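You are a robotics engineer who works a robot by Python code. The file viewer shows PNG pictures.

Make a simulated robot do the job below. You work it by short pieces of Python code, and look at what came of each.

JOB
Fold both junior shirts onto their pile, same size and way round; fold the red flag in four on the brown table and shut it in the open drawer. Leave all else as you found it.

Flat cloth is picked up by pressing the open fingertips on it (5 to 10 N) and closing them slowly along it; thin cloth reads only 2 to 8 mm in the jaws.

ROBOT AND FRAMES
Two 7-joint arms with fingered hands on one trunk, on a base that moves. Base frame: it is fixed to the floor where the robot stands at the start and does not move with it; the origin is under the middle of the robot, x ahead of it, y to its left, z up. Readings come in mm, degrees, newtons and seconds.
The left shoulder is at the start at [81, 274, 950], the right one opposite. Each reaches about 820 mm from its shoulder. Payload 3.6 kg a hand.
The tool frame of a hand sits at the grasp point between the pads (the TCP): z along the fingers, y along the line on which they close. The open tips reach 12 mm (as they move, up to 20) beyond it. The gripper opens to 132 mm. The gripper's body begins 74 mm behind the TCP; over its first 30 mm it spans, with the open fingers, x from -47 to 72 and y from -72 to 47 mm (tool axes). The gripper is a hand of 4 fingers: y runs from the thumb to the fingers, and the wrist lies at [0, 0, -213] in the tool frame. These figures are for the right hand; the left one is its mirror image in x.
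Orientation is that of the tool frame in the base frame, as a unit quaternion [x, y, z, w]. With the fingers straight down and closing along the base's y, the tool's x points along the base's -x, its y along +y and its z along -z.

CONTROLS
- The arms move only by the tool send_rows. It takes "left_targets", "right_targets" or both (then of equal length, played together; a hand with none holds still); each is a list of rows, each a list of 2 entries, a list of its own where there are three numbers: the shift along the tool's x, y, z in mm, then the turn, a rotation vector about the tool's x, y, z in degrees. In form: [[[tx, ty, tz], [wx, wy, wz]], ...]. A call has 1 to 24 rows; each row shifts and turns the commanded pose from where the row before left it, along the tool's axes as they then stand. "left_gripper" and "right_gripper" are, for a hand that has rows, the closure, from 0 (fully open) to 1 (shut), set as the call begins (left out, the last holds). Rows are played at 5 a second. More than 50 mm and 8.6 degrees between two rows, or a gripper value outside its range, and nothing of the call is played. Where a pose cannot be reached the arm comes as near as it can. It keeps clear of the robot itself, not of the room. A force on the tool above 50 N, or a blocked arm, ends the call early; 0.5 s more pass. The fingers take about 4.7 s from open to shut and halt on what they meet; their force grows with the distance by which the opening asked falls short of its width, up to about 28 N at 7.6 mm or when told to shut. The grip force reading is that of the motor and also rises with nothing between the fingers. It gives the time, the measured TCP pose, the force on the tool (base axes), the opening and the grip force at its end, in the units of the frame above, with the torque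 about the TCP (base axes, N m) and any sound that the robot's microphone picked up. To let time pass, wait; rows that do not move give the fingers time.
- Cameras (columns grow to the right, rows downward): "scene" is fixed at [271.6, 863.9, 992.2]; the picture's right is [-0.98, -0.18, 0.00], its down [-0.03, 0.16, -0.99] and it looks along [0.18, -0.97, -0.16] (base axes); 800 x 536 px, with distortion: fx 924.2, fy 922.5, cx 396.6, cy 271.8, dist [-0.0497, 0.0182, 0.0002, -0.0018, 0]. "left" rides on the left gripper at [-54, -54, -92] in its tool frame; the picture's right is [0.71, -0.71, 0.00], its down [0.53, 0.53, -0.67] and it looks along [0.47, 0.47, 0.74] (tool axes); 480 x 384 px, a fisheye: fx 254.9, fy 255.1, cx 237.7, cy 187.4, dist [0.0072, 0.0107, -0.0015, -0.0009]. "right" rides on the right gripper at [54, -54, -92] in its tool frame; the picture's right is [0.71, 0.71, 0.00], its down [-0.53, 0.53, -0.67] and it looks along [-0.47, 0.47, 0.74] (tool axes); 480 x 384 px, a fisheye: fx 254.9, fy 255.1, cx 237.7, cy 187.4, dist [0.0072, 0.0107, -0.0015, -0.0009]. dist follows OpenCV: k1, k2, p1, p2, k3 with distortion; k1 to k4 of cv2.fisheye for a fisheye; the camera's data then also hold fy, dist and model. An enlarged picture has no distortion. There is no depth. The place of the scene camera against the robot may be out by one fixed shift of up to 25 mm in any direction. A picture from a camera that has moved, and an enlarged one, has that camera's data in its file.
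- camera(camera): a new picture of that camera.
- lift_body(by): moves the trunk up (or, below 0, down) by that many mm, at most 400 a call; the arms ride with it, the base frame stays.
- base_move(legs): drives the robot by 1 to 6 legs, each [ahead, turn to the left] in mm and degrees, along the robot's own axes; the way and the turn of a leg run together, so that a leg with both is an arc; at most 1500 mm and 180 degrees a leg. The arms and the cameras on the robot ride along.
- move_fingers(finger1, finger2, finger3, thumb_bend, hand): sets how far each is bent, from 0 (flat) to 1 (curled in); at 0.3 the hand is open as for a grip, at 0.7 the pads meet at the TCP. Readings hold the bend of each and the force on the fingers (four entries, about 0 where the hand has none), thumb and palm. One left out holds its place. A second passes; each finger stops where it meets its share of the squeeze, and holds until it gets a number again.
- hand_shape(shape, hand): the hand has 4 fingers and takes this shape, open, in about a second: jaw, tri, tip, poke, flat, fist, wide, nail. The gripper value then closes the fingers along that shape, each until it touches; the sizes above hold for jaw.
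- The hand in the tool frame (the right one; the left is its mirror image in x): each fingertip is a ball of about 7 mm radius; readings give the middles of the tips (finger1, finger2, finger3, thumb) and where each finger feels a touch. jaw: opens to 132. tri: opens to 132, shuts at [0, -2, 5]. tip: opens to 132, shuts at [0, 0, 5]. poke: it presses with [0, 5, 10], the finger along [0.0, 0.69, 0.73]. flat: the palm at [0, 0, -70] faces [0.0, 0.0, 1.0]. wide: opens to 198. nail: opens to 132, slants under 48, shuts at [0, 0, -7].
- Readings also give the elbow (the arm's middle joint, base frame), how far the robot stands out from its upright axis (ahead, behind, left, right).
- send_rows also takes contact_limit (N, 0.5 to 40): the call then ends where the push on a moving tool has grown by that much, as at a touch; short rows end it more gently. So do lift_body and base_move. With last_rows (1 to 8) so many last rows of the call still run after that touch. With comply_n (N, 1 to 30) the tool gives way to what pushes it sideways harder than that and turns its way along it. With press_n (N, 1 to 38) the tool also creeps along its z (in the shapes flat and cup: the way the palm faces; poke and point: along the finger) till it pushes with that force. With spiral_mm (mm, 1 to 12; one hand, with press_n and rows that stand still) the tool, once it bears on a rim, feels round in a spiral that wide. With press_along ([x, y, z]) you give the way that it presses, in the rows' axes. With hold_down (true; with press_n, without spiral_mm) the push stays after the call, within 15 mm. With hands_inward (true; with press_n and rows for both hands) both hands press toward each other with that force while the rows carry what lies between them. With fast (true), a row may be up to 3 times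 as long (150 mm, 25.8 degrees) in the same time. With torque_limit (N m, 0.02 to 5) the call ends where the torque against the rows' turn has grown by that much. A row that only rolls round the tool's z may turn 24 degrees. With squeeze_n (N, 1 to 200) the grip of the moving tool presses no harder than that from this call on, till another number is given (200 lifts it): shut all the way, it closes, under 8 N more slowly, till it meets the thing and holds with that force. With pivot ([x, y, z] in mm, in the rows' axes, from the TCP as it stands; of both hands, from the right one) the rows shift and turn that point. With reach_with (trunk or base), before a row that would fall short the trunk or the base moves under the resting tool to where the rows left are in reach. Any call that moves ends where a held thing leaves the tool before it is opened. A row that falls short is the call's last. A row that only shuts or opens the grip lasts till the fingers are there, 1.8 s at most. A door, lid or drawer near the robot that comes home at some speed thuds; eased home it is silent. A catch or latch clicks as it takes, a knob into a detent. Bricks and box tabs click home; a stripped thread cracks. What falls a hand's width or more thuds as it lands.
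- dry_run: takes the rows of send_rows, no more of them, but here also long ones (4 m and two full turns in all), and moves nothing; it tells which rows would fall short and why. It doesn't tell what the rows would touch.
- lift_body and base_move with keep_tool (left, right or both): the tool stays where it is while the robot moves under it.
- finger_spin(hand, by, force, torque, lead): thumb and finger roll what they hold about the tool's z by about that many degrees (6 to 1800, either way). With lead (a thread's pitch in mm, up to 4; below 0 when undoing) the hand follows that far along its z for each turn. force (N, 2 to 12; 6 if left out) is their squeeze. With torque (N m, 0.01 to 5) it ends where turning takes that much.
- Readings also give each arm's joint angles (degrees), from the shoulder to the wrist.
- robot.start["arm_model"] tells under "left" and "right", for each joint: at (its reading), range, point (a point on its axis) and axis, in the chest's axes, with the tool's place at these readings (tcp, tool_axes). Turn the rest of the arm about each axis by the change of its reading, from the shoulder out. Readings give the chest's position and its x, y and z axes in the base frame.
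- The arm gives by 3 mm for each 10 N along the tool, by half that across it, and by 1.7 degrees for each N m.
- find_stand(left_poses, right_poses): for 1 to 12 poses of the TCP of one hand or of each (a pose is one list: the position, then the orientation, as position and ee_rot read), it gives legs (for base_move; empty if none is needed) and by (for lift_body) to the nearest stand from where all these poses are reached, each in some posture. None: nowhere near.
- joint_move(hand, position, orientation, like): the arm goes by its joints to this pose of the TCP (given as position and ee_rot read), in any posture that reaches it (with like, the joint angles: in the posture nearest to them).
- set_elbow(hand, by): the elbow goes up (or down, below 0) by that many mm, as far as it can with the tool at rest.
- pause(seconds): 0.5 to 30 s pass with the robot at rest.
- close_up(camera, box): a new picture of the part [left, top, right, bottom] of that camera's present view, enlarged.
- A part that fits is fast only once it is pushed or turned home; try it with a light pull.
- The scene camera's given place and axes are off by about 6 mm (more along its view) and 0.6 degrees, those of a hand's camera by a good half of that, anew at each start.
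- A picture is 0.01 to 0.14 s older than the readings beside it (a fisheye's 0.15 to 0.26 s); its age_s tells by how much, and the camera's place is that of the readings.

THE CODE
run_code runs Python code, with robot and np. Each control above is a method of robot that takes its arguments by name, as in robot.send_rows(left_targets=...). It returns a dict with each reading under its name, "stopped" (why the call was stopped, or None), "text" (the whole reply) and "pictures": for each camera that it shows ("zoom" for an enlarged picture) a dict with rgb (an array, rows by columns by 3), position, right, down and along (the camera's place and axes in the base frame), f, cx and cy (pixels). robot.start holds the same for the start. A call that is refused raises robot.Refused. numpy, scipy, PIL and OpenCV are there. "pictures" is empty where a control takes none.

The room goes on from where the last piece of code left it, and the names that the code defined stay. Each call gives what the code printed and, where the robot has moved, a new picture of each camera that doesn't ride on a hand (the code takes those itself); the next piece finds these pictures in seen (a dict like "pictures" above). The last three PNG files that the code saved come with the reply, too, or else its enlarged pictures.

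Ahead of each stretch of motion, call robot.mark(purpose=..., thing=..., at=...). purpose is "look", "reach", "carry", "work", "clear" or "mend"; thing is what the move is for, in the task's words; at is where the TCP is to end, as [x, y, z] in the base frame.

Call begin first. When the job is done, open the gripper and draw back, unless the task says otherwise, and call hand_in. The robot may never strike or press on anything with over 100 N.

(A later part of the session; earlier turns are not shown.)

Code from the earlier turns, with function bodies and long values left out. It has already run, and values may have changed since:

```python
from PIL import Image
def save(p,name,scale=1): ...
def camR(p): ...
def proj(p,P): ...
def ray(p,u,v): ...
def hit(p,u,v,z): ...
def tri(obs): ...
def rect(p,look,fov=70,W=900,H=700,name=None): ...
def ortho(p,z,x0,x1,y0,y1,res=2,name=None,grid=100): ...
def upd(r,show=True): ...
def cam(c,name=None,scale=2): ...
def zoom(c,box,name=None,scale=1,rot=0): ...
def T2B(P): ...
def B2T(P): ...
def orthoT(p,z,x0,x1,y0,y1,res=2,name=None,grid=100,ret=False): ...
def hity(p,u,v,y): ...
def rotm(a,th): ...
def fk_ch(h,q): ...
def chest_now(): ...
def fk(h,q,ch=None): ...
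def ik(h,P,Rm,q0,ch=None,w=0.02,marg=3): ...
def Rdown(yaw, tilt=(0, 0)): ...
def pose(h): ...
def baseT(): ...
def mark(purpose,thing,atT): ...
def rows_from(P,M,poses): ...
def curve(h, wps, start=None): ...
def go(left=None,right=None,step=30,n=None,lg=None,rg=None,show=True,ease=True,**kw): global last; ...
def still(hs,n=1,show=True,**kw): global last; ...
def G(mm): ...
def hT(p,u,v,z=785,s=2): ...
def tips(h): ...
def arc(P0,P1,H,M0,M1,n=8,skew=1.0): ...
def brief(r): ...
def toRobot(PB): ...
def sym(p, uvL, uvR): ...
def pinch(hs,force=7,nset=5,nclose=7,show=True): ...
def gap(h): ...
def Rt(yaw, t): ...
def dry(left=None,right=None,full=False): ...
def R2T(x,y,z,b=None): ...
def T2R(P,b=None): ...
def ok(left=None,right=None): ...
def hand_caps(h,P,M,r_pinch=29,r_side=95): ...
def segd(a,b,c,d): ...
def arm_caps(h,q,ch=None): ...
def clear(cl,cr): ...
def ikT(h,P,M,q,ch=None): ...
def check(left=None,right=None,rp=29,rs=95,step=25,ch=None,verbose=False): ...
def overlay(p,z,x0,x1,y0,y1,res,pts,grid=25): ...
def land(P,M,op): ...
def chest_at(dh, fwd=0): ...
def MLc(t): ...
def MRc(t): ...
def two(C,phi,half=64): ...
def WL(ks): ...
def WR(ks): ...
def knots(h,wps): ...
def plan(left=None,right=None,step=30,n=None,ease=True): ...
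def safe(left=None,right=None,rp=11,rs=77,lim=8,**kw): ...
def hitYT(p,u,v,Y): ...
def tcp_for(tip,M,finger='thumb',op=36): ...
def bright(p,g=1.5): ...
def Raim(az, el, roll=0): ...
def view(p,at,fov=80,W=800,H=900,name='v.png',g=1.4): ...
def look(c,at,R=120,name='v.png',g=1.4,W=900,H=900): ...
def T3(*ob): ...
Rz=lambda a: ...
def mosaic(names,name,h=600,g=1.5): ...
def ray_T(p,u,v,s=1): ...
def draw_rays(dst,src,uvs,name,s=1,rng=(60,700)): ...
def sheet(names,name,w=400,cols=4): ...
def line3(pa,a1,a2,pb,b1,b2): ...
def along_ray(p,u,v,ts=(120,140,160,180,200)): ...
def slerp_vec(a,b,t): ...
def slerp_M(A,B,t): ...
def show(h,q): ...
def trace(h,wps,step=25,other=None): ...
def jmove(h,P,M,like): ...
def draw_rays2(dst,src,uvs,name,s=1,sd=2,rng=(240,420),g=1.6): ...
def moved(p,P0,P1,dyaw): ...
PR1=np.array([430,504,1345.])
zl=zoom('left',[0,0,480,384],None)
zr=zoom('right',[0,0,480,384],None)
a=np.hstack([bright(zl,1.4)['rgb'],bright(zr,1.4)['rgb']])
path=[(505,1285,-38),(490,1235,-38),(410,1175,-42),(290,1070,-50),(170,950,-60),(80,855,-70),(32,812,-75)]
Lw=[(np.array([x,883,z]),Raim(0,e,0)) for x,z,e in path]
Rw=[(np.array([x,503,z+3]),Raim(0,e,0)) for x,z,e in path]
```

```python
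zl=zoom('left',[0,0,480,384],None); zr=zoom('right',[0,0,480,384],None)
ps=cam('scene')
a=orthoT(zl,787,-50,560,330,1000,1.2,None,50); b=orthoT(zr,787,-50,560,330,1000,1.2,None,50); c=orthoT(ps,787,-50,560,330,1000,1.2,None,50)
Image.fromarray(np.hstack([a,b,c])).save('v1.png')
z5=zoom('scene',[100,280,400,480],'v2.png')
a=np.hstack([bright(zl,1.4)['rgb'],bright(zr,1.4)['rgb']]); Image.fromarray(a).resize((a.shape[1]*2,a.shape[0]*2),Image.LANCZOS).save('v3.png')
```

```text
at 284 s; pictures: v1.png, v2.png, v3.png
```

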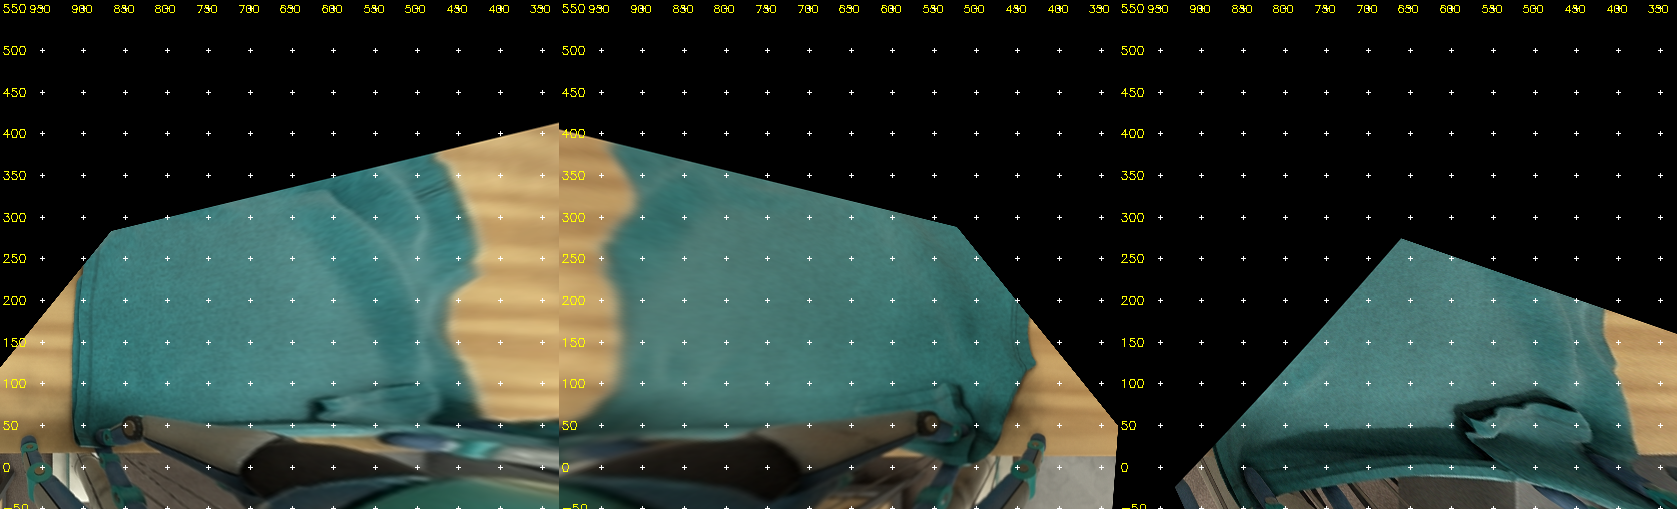

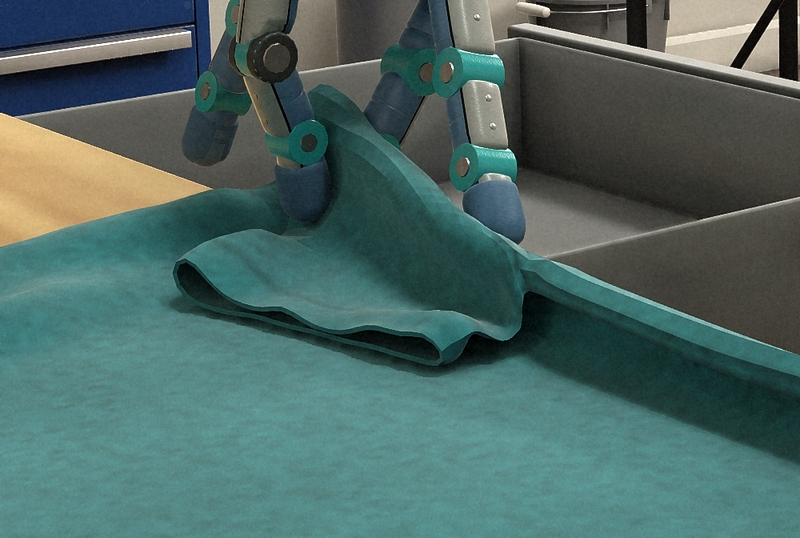

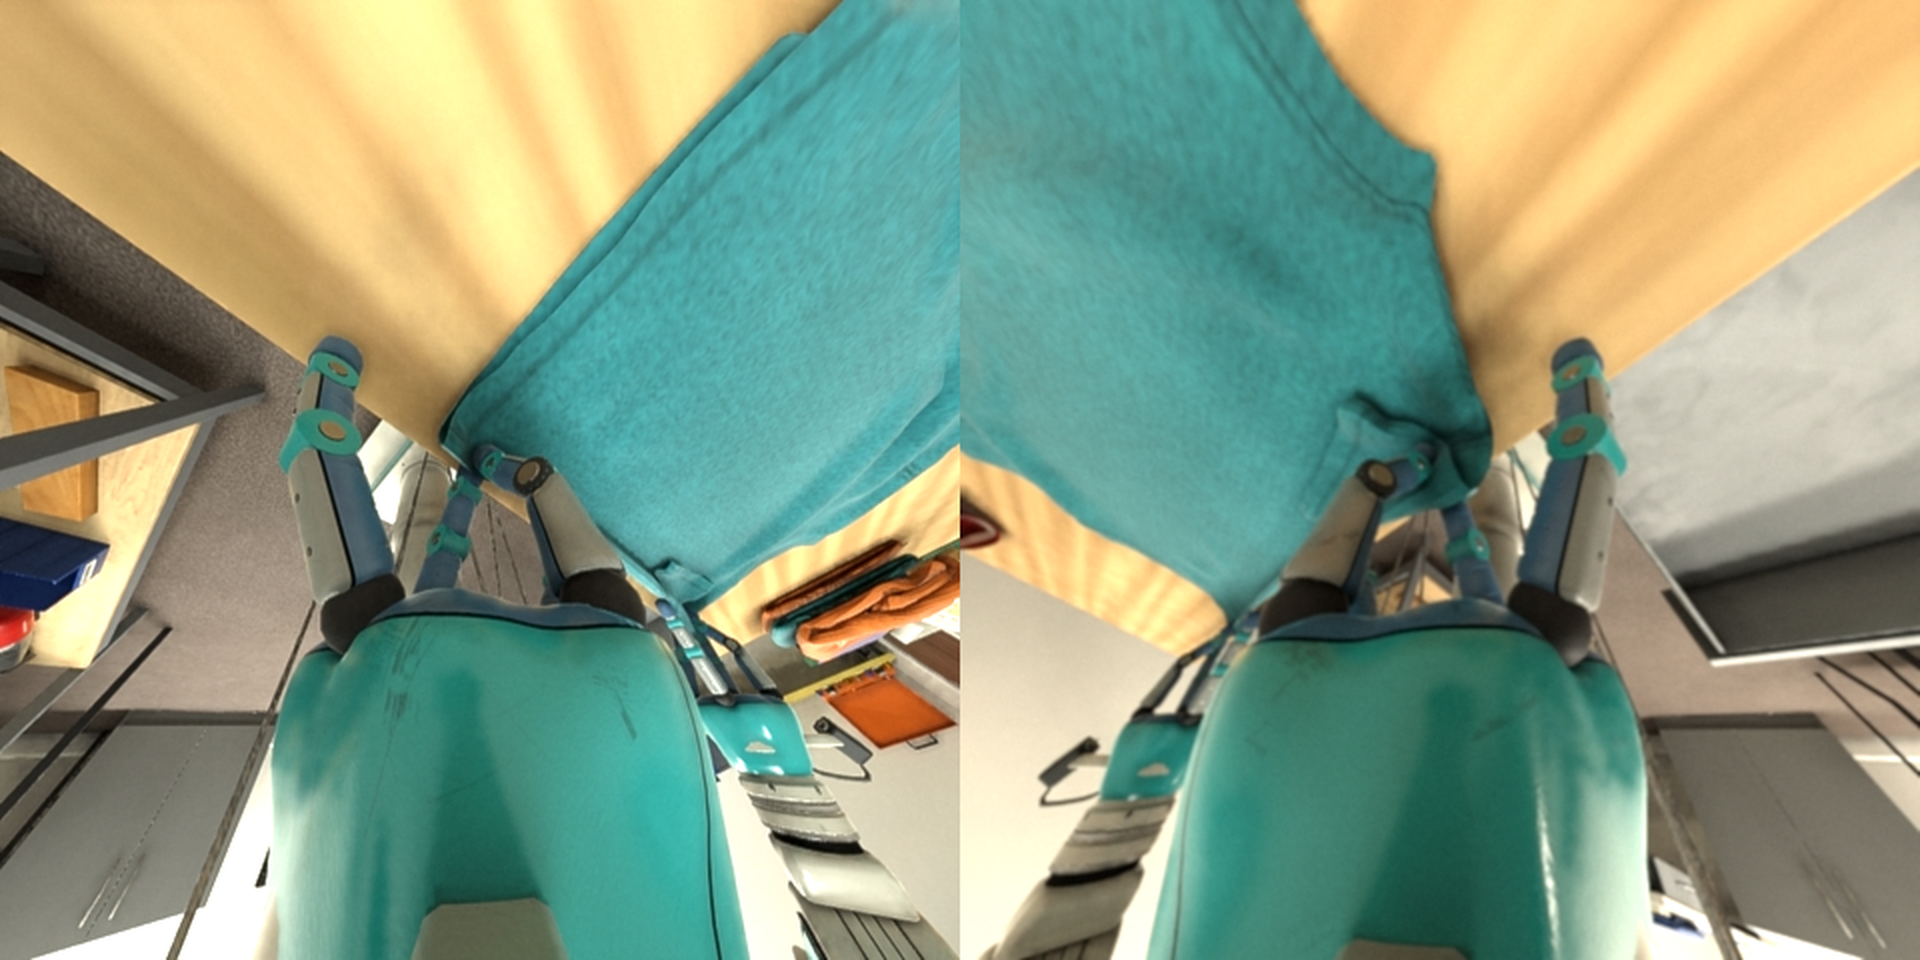

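```python
Lw=[(np.array([50,884,832.]),Raim(0,-78,0)),(np.array([82,883,842.]),Rdown(180,(-5,0)))]
Rw=[(np.array([48,503,828.]),Raim(0,-72,0)),(np.array([72,502,836.]),Raim(0,-70,0))]
Lw2=[(np.array([110,882,828.]),Rdown(180,(-22,0))),(np.array([124,882,808.]),Rdown(180,(-35,0)))]
Rw2=[(np.array([94,501,826.]),Raim(0,-74,0)),(np.array([104,501,812.]),Raim(0,-80,0))]
check(left=Lw+Lw2,right=Rw+Rw2,rp=11,rs=85); dry(left=Lw+Lw2,right=Rw+Rw2)
mark('work','teal junior shirt, fold the near side',Lw2[-1][0])
r=safe(left=Lw,right=Rw,rp=11,rs=85,step=18)
z5=zoom('scene',[100,250,700,536],'v2.png')
```

```text
n 11 hands (191.9, 'sideA', 'sideB', 2) arms (293.8, 'fore', 'wrist', 0) ik err 6.2 q end {'left': [54, 3, -78, 11, -89, 85, 15], 'right': [32, 36, -71, 92, -146, 68, 67]}
[8 rows] left hand would fall short: row 8 (row 8: the arm is stretched; short by 6.0 mm and 2.0 degrees; the last pose is in reach with the trunk moved by -100.0 mm; with reach_with the robot looks for a place from which the rows are in reach)
n 4 hands (191.7, 'sideA', 'sideB', 1) arms (293.8, 'fore', 'wrist', 0) ik err 0.0 q end {'left': [49, 38, -86, 92, -118, 66, 69], 'right': [26, 40, -72, 107, -163, 71, 77]}
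[3 rows] every row is in reach
t=285.8 stop=None baseT=[-273.4  701.2   -0.2] chestz=1346.2
 left: T=[ 81.7 883.1 841. ] z_ax=[-0.09  0.   -1.  ] y_ax=[-1.    0.    0.09] F=[-0.3 -0.5  0. ] open=0.0 ff=27.9 q=[50, 38, -87, 92, -117, 66, 70]
 right: T=[ 72.  501.4 836.4] z_ax=[ 0.34  0.   -0.94] y_ax=[-0.94  0.   -0.34] F=[-0.8  0.1 -0.4] open=0.0 ff=28.2 q=[24, 40, -70, 107, -163, 72, 75]
  >> stops so far: 1, the hardest at 52 N
at 286 s; pictures: scene, v2.png
```

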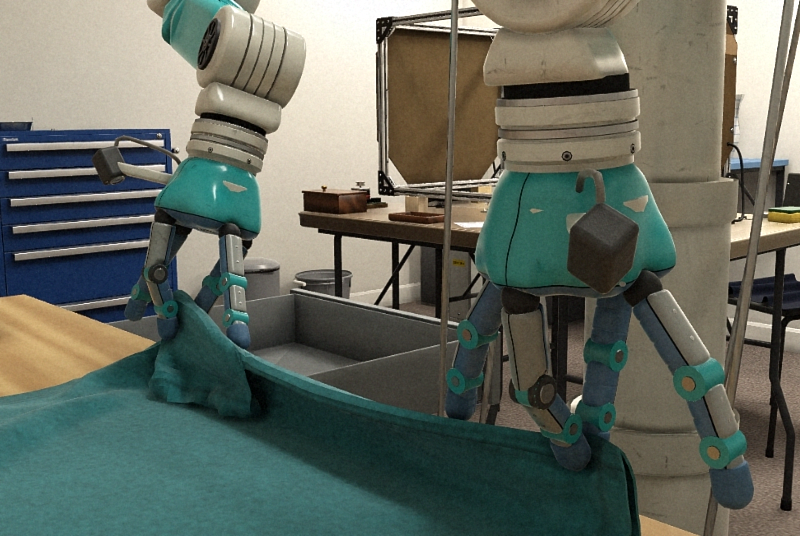

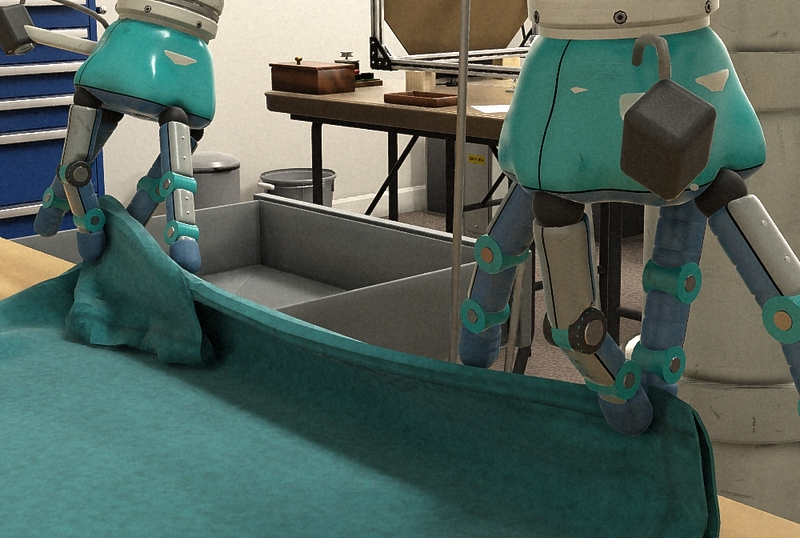

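```python
for e1,az in ((-38,0),(-45,0),(-45,15),(-50,20)):
    Lw2=[(np.array([92,883,842.]),Rdown(180,(-10,0))),(np.array([114,882,832.]),Rdown(180,(-18,0))),(np.array([122,882,818.]),Rdown(180,(-24,0))),(np.array([124,882,808.]),Rdown(180,(-26,0)))]
    Rw2=[(np.array([84,503,856.]),Raim(az,e1,0)),(np.array([112,503,846.]),Raim(az,e1,0)),(np.array([116,502,824.]),Raim(az,e1-8,0)),(np.array([100,501,812.]),Raim(az*0.5,-68,0))]
    print(e1,az); check(left=Lw2,right=Rw2,rp=11,rs=85); dry(left=Lw2,right=Rw2)
```

```text
-38 0
n 15 hands (190.7, 'sideA', 'sideB', 8) arms (289.9, 'sideA', 'fore', 7) ik err 10.1 q end {'left': [52, 17, -80, 41, -92, 78, 31], 'right': [80, 17, -146, 97, -160, 42, 153]}
[10 rows] right hand would fall short: row 2, 3, 4, 5 (row 2: joint 5 at its end (1 is at the shoulder); short by 6.0 mm and 6.0 degrees; another posture of the arm reaches the last pose; with reach_with the robot looks for a place from which the rows are in reach)
-45 0
n 12 hands (190.5, 'sideA', 'sideB', 6) arms (297.1, 'sideA', 'fore', 6) ik err 7.1 q end {'left': [52, 17, -81, 41, -92, 78, 31], 'right': [80, 17, -146, 97, -160, 42, 153]}
[8 rows] right hand would fall short: row 2, 3, 4 (row 2: joint 5 at its end (1 is at the shoulder); short by 6.0 mm and 6.0 degrees; another posture of the arm reaches the last pose; with reach_with the robot looks for a place from which the rows are in reach)
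-45 15
n 13 hands (192.8, 'sideA', 'sideB', 0) arms (295.5, 'sideA', 'fore', 6) ik err 18.0 q end {'left': [52, 17, -80, 41, -92, 78, 31], 'right': [49, 40, -102, 98, -160, 54, 95]}
[9 rows] right hand would fall short: row 2, 3, 4, 5 (row 2: joint 5 at its end (1 is at the shoulder); short by 6.0 mm and 6.0 degrees; another posture of the arm reaches the last pose; with reach_with the robot looks for a place from which the rows are in reach)
-50 20
n 12 hands (192.9, 'sideA', 'sideB', 0) arms (304.7, 'fore', 'sideB', 1) ik err 8.7 q end {'left': [52, 17, -80, 41, -92, 78, 31], 'right': [36, 41, -84, 98, -161, 57, 76]}
[8 rows] right hand would fall short: row 2, 3, 4 (row 2: joint 5 at its end (1 is at the shoulder); short by 7.0 mm and 7.0 degrees; another posture of the arm reaches the last pose; with reach_with the robot looks for a place from which the rows are in reach)
at 286 s; pictures: scene
```

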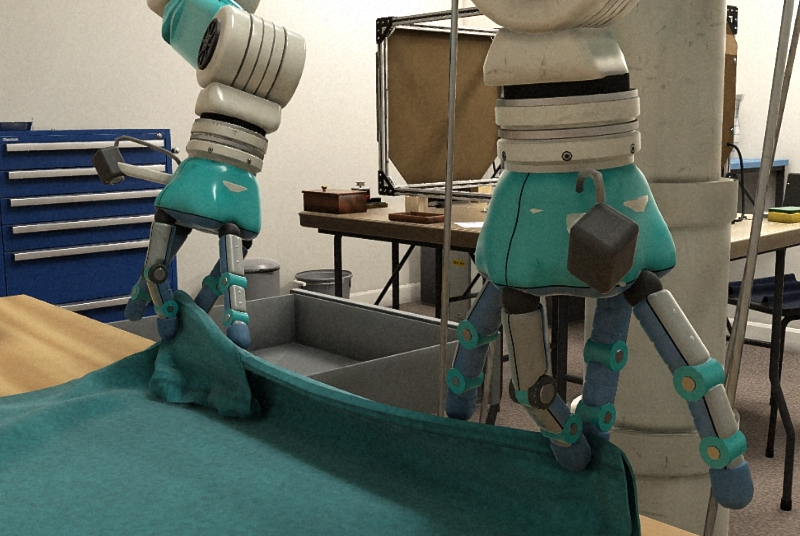

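```python
mark('work','teal junior shirt, fold the near side',[100,501,812])
r=upd(robot.lift_body(by=-350,keep_tool='both'))
print(gap('left'),gap('right'))
for e1,az in ((-38,0),(-45,0),(-45,15)):
    Lw2=[(np.array([92,883,842.]),Rdown(180,(-10,0))),(np.array([114,882,832.]),Rdown(180,(-20,0))),(np.array([122,882,818.]),Rdown(180,(-30,0))),(np.array([124,882,808.]),Rdown(180,(-35,0)))]
    Rw2=[(np.array([84,503,856.]),Raim(az,e1,0)),(np.array([112,503,846.]),Raim(az,e1,0)),(np.array([116,502,824.]),Raim(az,e1-8,0)),(np.array([100,501,812.]),Raim(az*0.5,-68,0))]
    print(e1,az); check(left=Lw2,right=Rw2,rp=11,rs=85); dry(left=Lw2,right=Rw2)
```

```text
t=290.0 stop=None baseT=[-273.4  701.2   -0.2] chestz=1112.0
 left: T=[ 82.6 882.9 842.2] z_ax=[-0.09  0.   -1.  ] y_ax=[-1.    0.    0.09] F=[-0.1 -0.3 -0.1] open=0.0 ff=28.3 q=[71, 55, -73, 122, -95, 85, 81]
 right: T=[ 72.2 501.3 836.6] z_ax=[ 0.34 -0.   -0.94] y_ax=[-0.94 -0.   -0.34] F=[-0.6  0.  -0.3] open=0.0 ff=28.1 q=[42, 48, -51, 141, -135, 106, 82]
  >> right hand out of reach, approached as far as the arm can: row 1
  >> stops so far: 1, the hardest at 52 N
9.3 12.6
-38 0
n 15 hands (190.6, 'sideA', 'sideB', 8) arms (285.3, 'sideA', 'fore', 4) ik err 24.7 q end {'left': [70, 39, -74, 79, -74, 99, 54], 'right': [122, 31, -146, 134, -147, 38, 152]}
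[11 rows] right hand would fall short: row 2, 3, 4, 5 (row 2: joint 4, 6 at its end (1 is at the shoulder); short by 6.0 mm and 5.0 degrees; another posture of the arm reaches the last pose; with reach_with the robot looks for a place from which the rows are in reach)
-45 0
n 13 hands (190.6, 'sideA', 'sideB', 7) arms (288.6, 'sideA', 'fore', 5) ik err 22.3 q end {'left': [70, 39, -74, 79, -74, 99, 54], 'right': [61, 57, -77, 135, -135, 85, 94]}
[9 rows] right hand would fall short: row 2, 3, 4 (row 2: joint 4, 6 at its end (1 is at the shoulder); short by 7.0 mm and 6.0 degrees; another posture of the arm reaches the last pose; with reach_with the robot looks for a place from which the rows are in reach)
-45 15
n 14 hands (192.8, 'sideA', 'sideB', 0) arms (305.5, 'fore', 'sideB', 1) ik err 27.9 q end {'left': [70, 39, -74, 79, -74, 99, 54], 'right': [26, 37, -37, 135, -148, 107, 54]}
[10 rows] right hand would fall short: row 2, 3, 4 (row 2: joint 4, 6 at its end (1 is at the shoulder); short by 6.0 mm and 5.0 degrees; another posture of the arm reaches the last pose; with reach_with the robot looks for a place from which the rows are in reach)
at 290 s; pictures: scene
```

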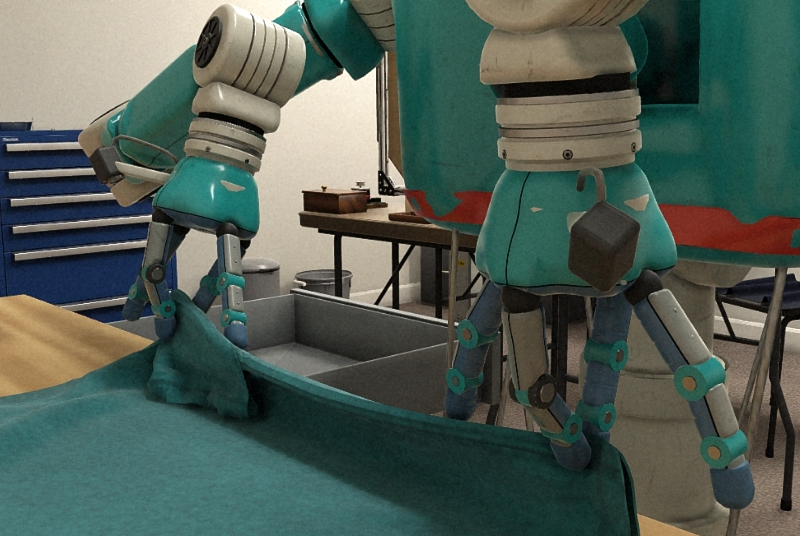

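```python
Lw2=[(np.array([94,883,843.]),Rdown(180,(-10,0))),(np.array([118,882,838.]),Rdown(180,(-20,0))),(np.array([128,882,830.]),Rdown(180,(-26,0)))]
Rw2=[(np.array([88,503,866.]),Raim(0,-69,0)),(np.array([120,503,866.]),Raim(0,-58,0)),(np.array([132,503,846.]),Raim(0,-55,0))]
Lw3=[(np.array([128,882,818.]),Rdown(180,(-32,0))),(np.array([124,882,808.]),Rdown(180,(-35,0)))]
Rw3=[(np.array([118,502,825.]),Raim(0,-62,0)),(np.array([98,501,812.]),Raim(0,-72,0))]
dry(left=Lw2+Lw3,right=Rw2+Rw3)
r=safe(left=Lw2,right=Rw2,rp=11,rs=85,step=18)
z5=zoom('scene',[30,250,430,500],'v2.png'); R44=cam('right','r0.png')
```

```text
[6 rows] every row is in reach
n 4 hands (190.6, 'sideA', 'sideB', 3) arms (293.7, 'fore', 'sideB', 2) ik err 0.0 q end {'left': [71, 44, -73, 90, -78, 95, 59], 'right': [43, 49, -55, 138, -152, 99, 79]}
[3 rows] every row is in reach
t=291.8 stop=None baseT=[-273.4  701.2   -0.2] chestz=1109.8
 left: T=[127.6 882.  829.2] z_ax=[-0.44  0.   -0.9 ] y_ax=[-0.9   0.    0.44] F=[-0.1 -1.7 -0.4] open=0.0 ff=28.0 q=[72, 45, -73, 91, -77, 95, 60]
 right: T=[132.2 502.8 846. ] z_ax=[ 0.57  0.   -0.82] y_ax=[-0.82  0.   -0.57] F=[-0.6 -0.1 -0.2] open=0.0 ff=28.3 q=[48, 52, -60, 138, -150, 96, 84]
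  >> stops so far: 1, the hardest at 52 N
at 292 s; pictures: scene, v2.png, r0.png
```

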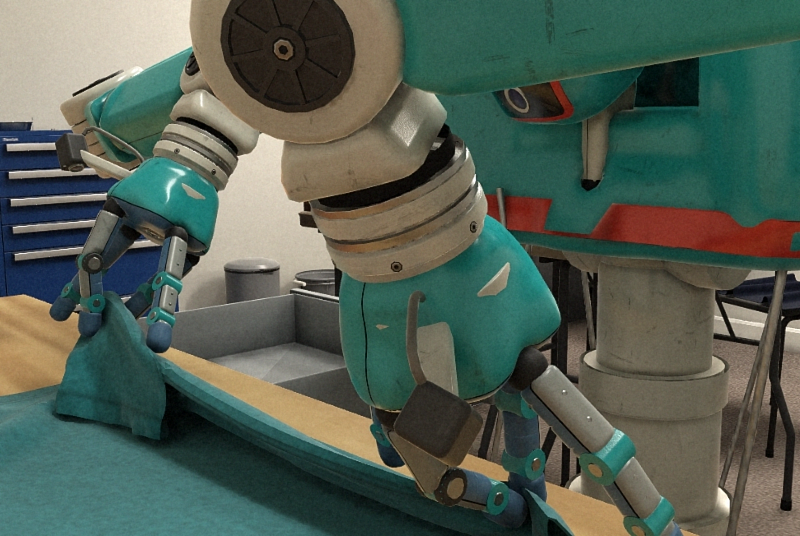

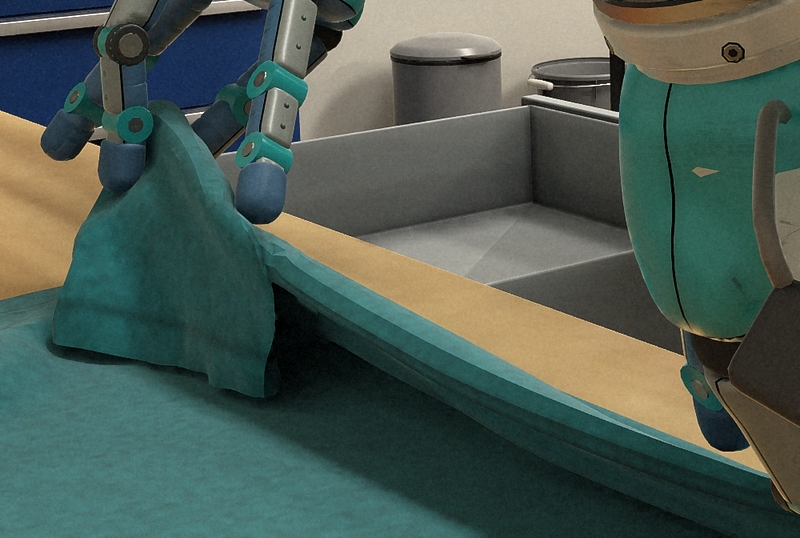

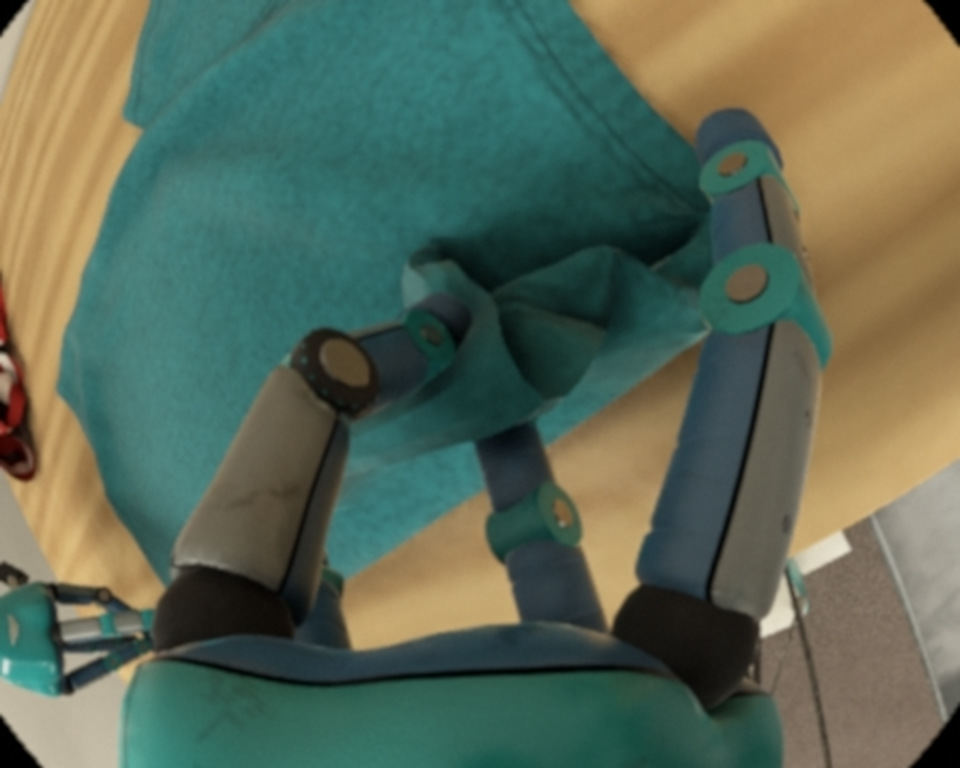

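```python
zl=zoom('left',[0,0,480,384],None); zr=zoom('right',[0,0,480,384],None); L44=cam('left','l0.png')
a=orthoT(L44,787,-20,560,330,1000,1.0,None,50); b=orthoT(zr,787,-20,560,330,1000,1.0,None,50)
Image.fromarray(np.hstack([a,b])).save('v1.png')
```

```text
at 293 s; pictures: l0.png, v1.png
```

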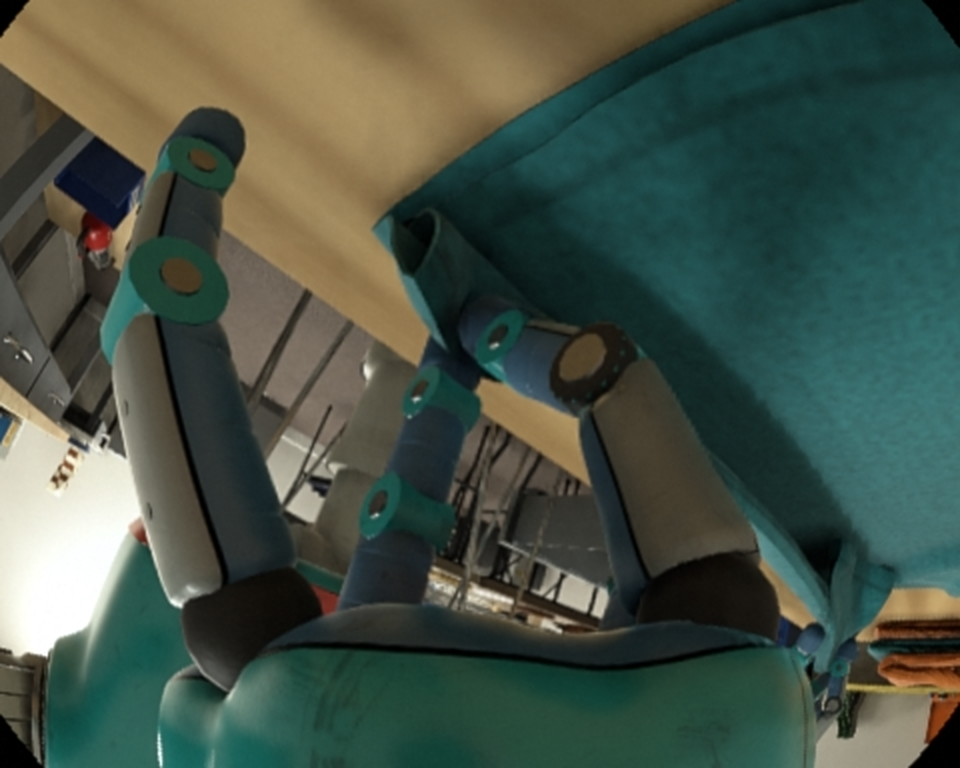

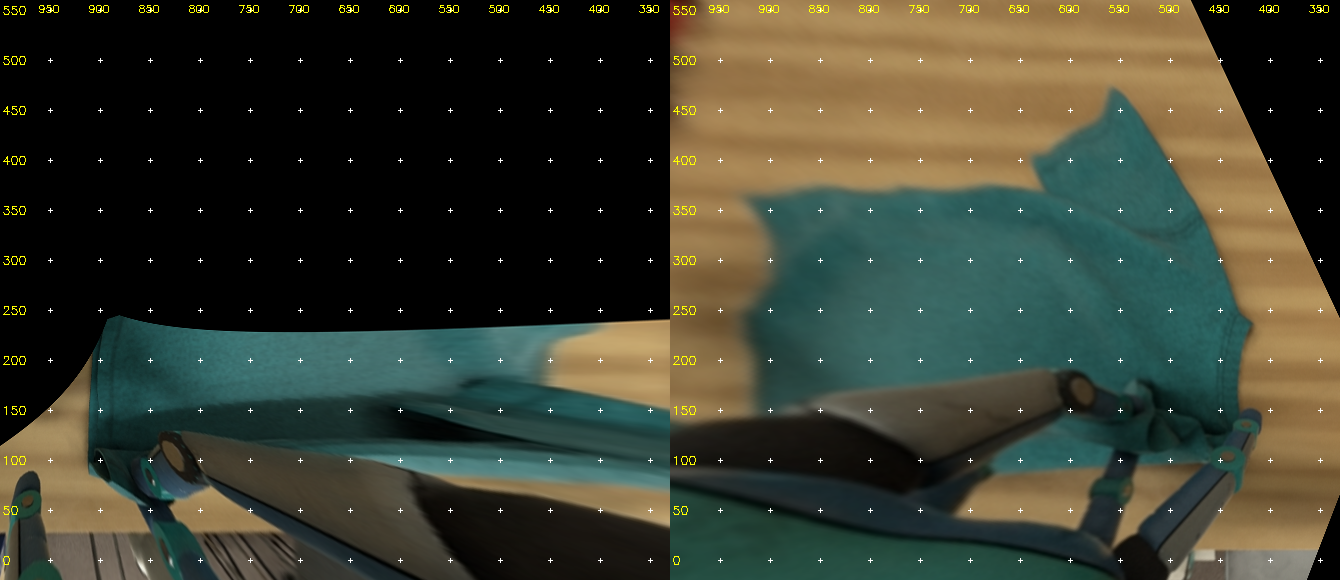

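```python
Lw3=[(np.array([131,882,818.]),Rdown(180,(-32,0))),(np.array([131,882,807.]),Rdown(180,(-35,0)))]
Rw3=[(np.array([121,502,826.]),Raim(0,-62,0)),(np.array([106,501,811.]),Raim(0,-74,0))]
r=safe(left=Lw3,right=Rw3,rp=11,rs=85,n=4)
z5=zoom('scene',[30,250,430,500],'v2.png'); R44=cam('right','r0.png'); L44=cam('left','l0.png')
a=orthoT(L44,790,-20,360,330,1000,1.0,None,50); b=orthoT(R44,790,-20,360,330,1000,1.0,None,50)
Image.fromarray(np.hstack([a,b])).save('v1.png')
```

```text
n 4 hands (191.1, 'sideA', 'sideB', 0) arms (305.3, 'fore', 'sideB', 0) ik err 0.0 q end {'left': [70, 39, -75, 77, -73, 100, 52], 'right': [48, 51, -57, 130, -130, 96, 79]}
[3 rows] every row is in reach
t=294.6 stop=None baseT=[-273.4  701.2   -0.2] chestz=1109.8
 left: T=[131.4 881.9 807.4] z_ax=[-0.57 -0.   -0.82] y_ax=[-0.82 -0.01  0.57] F=[ 0.  -2.4 -0.5] open=0.0 ff=28.4 q=[71, 39, -75, 78, -73, 100, 53]
 right: T=[106.3 500.7 811.3] z_ax=[ 0.28  0.   -0.96] y_ax=[-0.96  0.   -0.28] F=[-0.6  0.3  0. ] open=0.0 ff=27.8 q=[47, 51, -57, 131, -130, 96, 80]
  >> stops so far: 1, the hardest at 52 N
at 295 s; pictures: scene, r0.png, l0.png, v1.png
```

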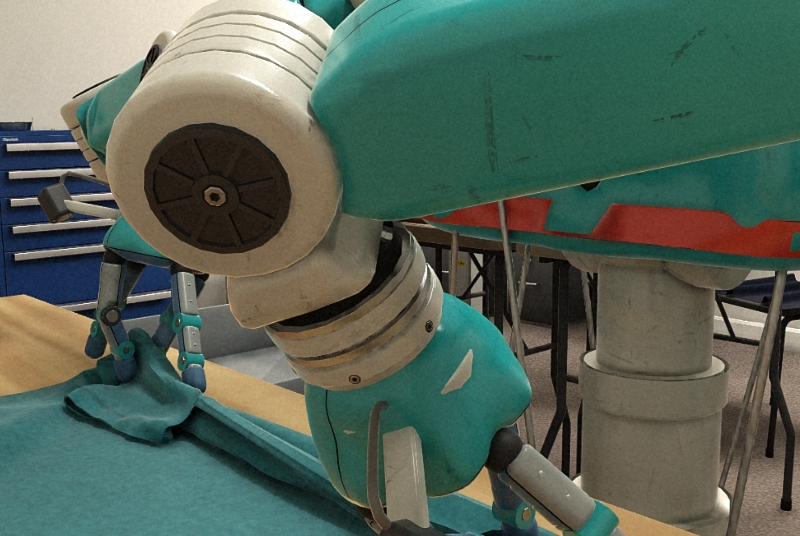

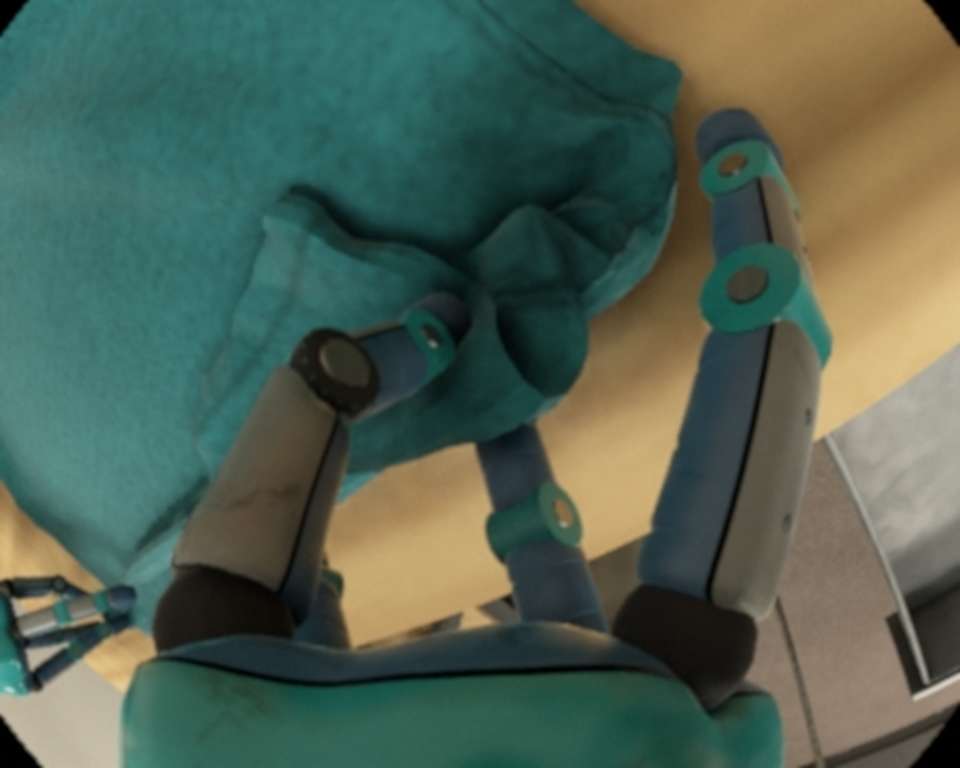

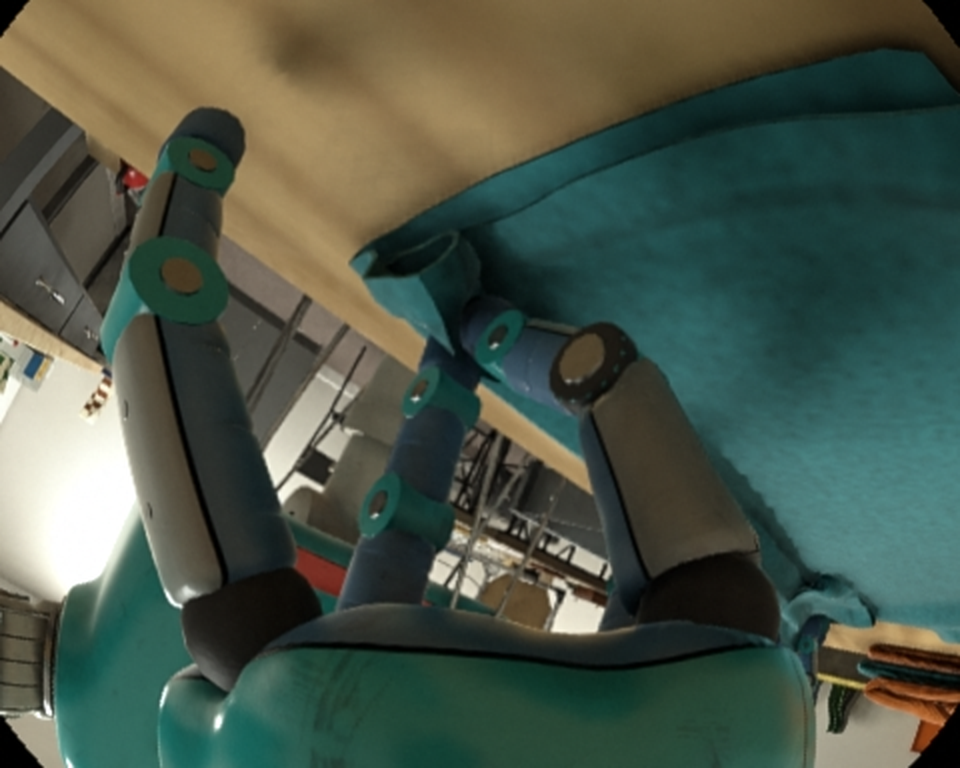

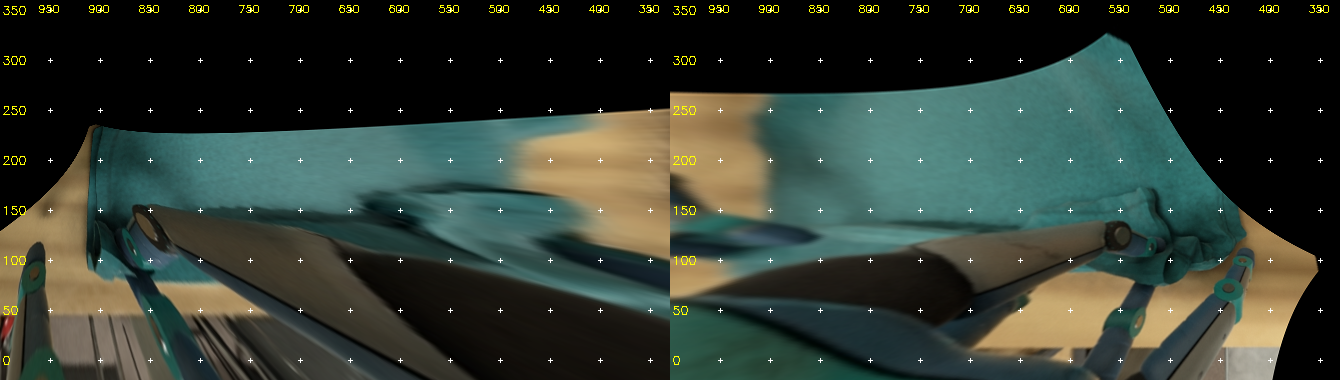

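```python
mark('clear','teal junior shirt, near side',[170,882,850])
r=still(['left','right'],2,show=False,left_gripper=G(20),right_gripper=G(34))
print(r['stopped'])
R45=cam('right','r0.png')
Lw=[(np.array([158,882,809.]),Rdown(180,(-30,0))),(np.array([185,882,850.]),Rdown(180,(-18,0)))]
Rw=[(np.array([108,501,830.]),Raim(0,-78,0)),(np.array([125,505,880.]),Raim(0,-80,0))]
r=safe(left=Lw,right=Rw,rp=22,rs=95,step=16)
z5=zoom('scene',[30,250,430,500],'v2.png'); R46=cam('right','r1.png'); L46=cam('left','l0.png')
```

```text
None
n 3 hands (180.9, 'sideA', 'sideB', 2) arms (296.8, 'fore', 'sideB', 2) ik err 0.0 q end {'left': [76, 43, -73, 83, -81, 94, 55], 'right': [57, 50, -49, 126, -112, 103, 77]}
[3 rows] every row is in reach
t=298.0 stop=None baseT=[-273.4  701.2   -0.2] chestz=1110.2
 left: T=[184.4 881.9 850.1] z_ax=[-0.31 -0.   -0.95] y_ax=[-0.95  0.01  0.31] F=[-0.3 -0.8 -0.5] open=20.6 ff=0.1 q=[76, 44, -73, 84, -81, 94, 55]
 right: T=[125.  504.3 880.4] z_ax=[ 0.17 -0.   -0.98] y_ax=[-0.98 -0.   -0.17] F=[-0.7 -0.3 -0.5] open=35.7 ff=0.0 q=[60, 52, -53, 126, -110, 99, 79]
  >> stops so far: 1, the hardest at 52 N
at 298 s; pictures: scene, v2.png, r1.png, l0.png
```

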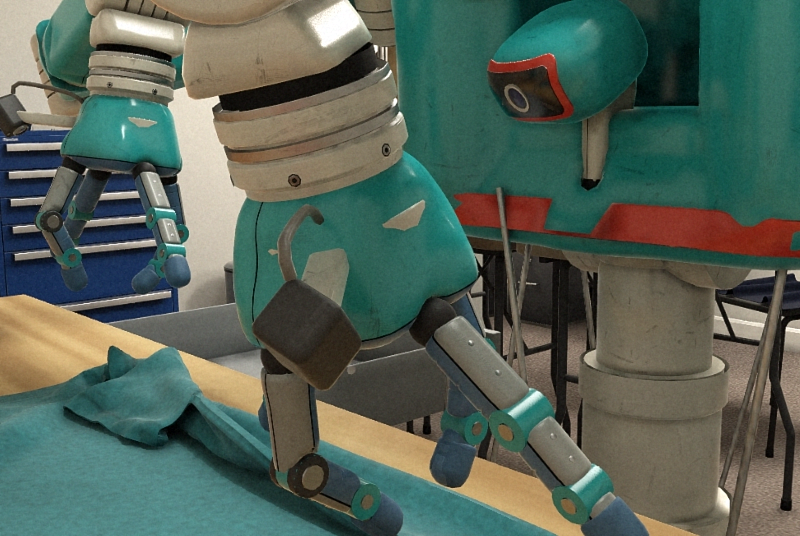

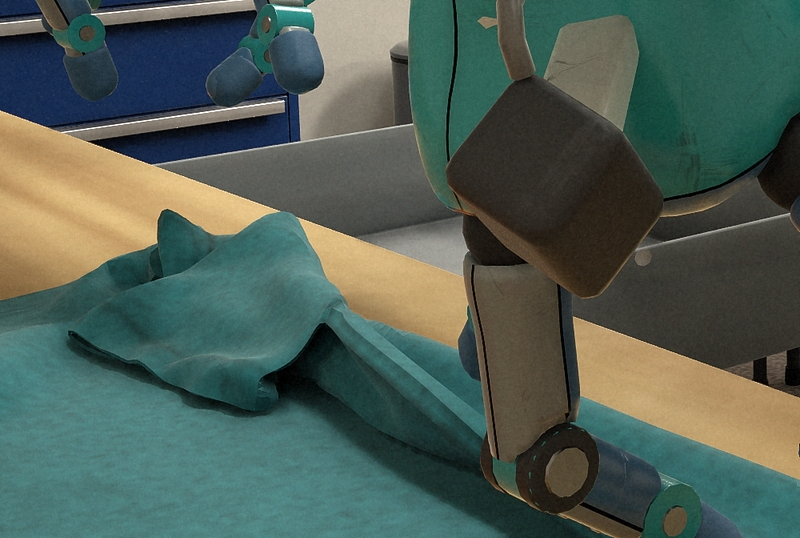

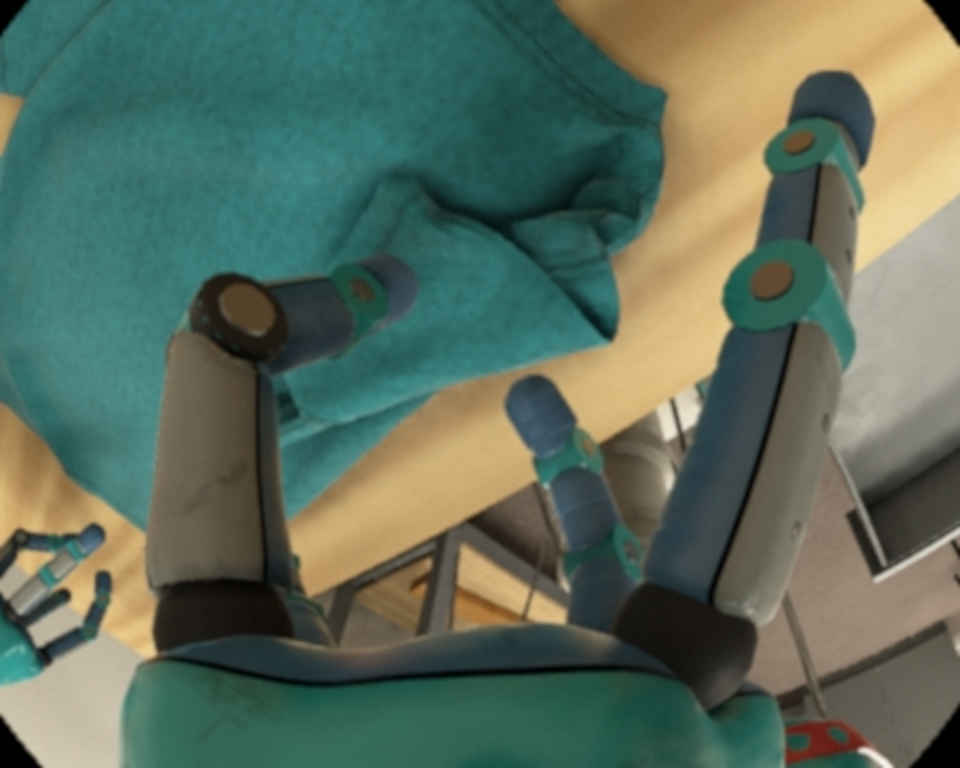

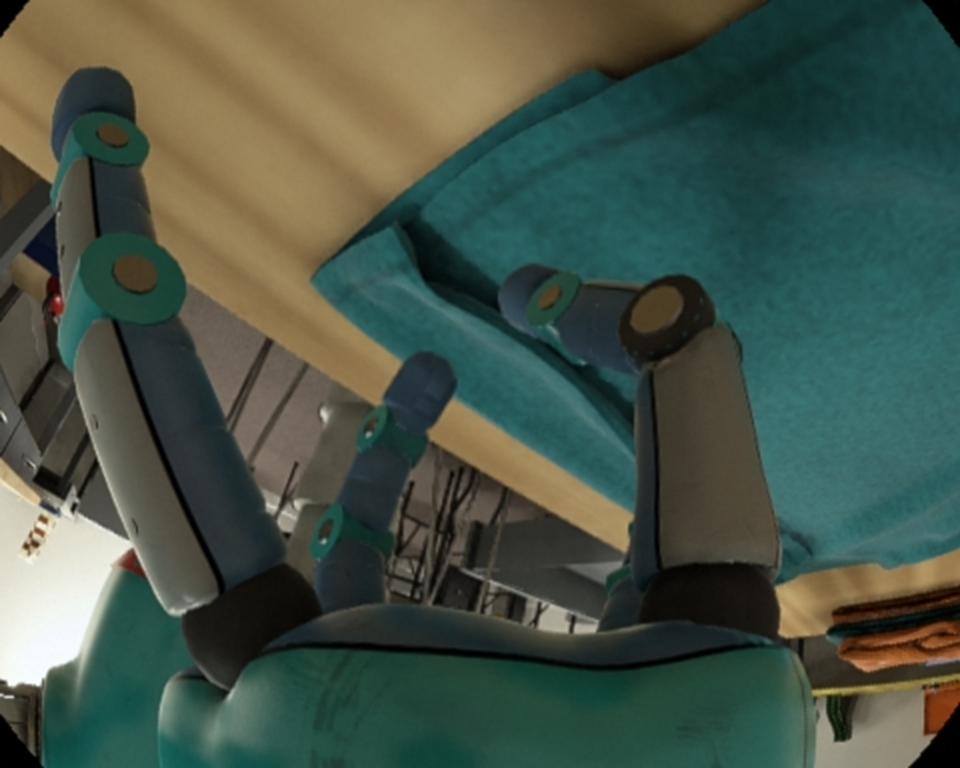

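```python
zr=zoom('right',[130,50,350,230],None); Image.fromarray(bright(zr,1.5)['rgb']).resize((zr['rgb'].shape[1]*2,zr['rgb'].shape[0]*2),Image.LANCZOS).save('v1.png')
z5=zoom('scene',[50,330,230,460],'v2.png')
b=orthoT(R46,797,40,260,400,680,0.35,'v3.png',20)
print(B2T(R46['position']))
```

```text
[162.51 451.78 980.5 ]
at 298 s; pictures: v1.png, v2.png, v3.png
```

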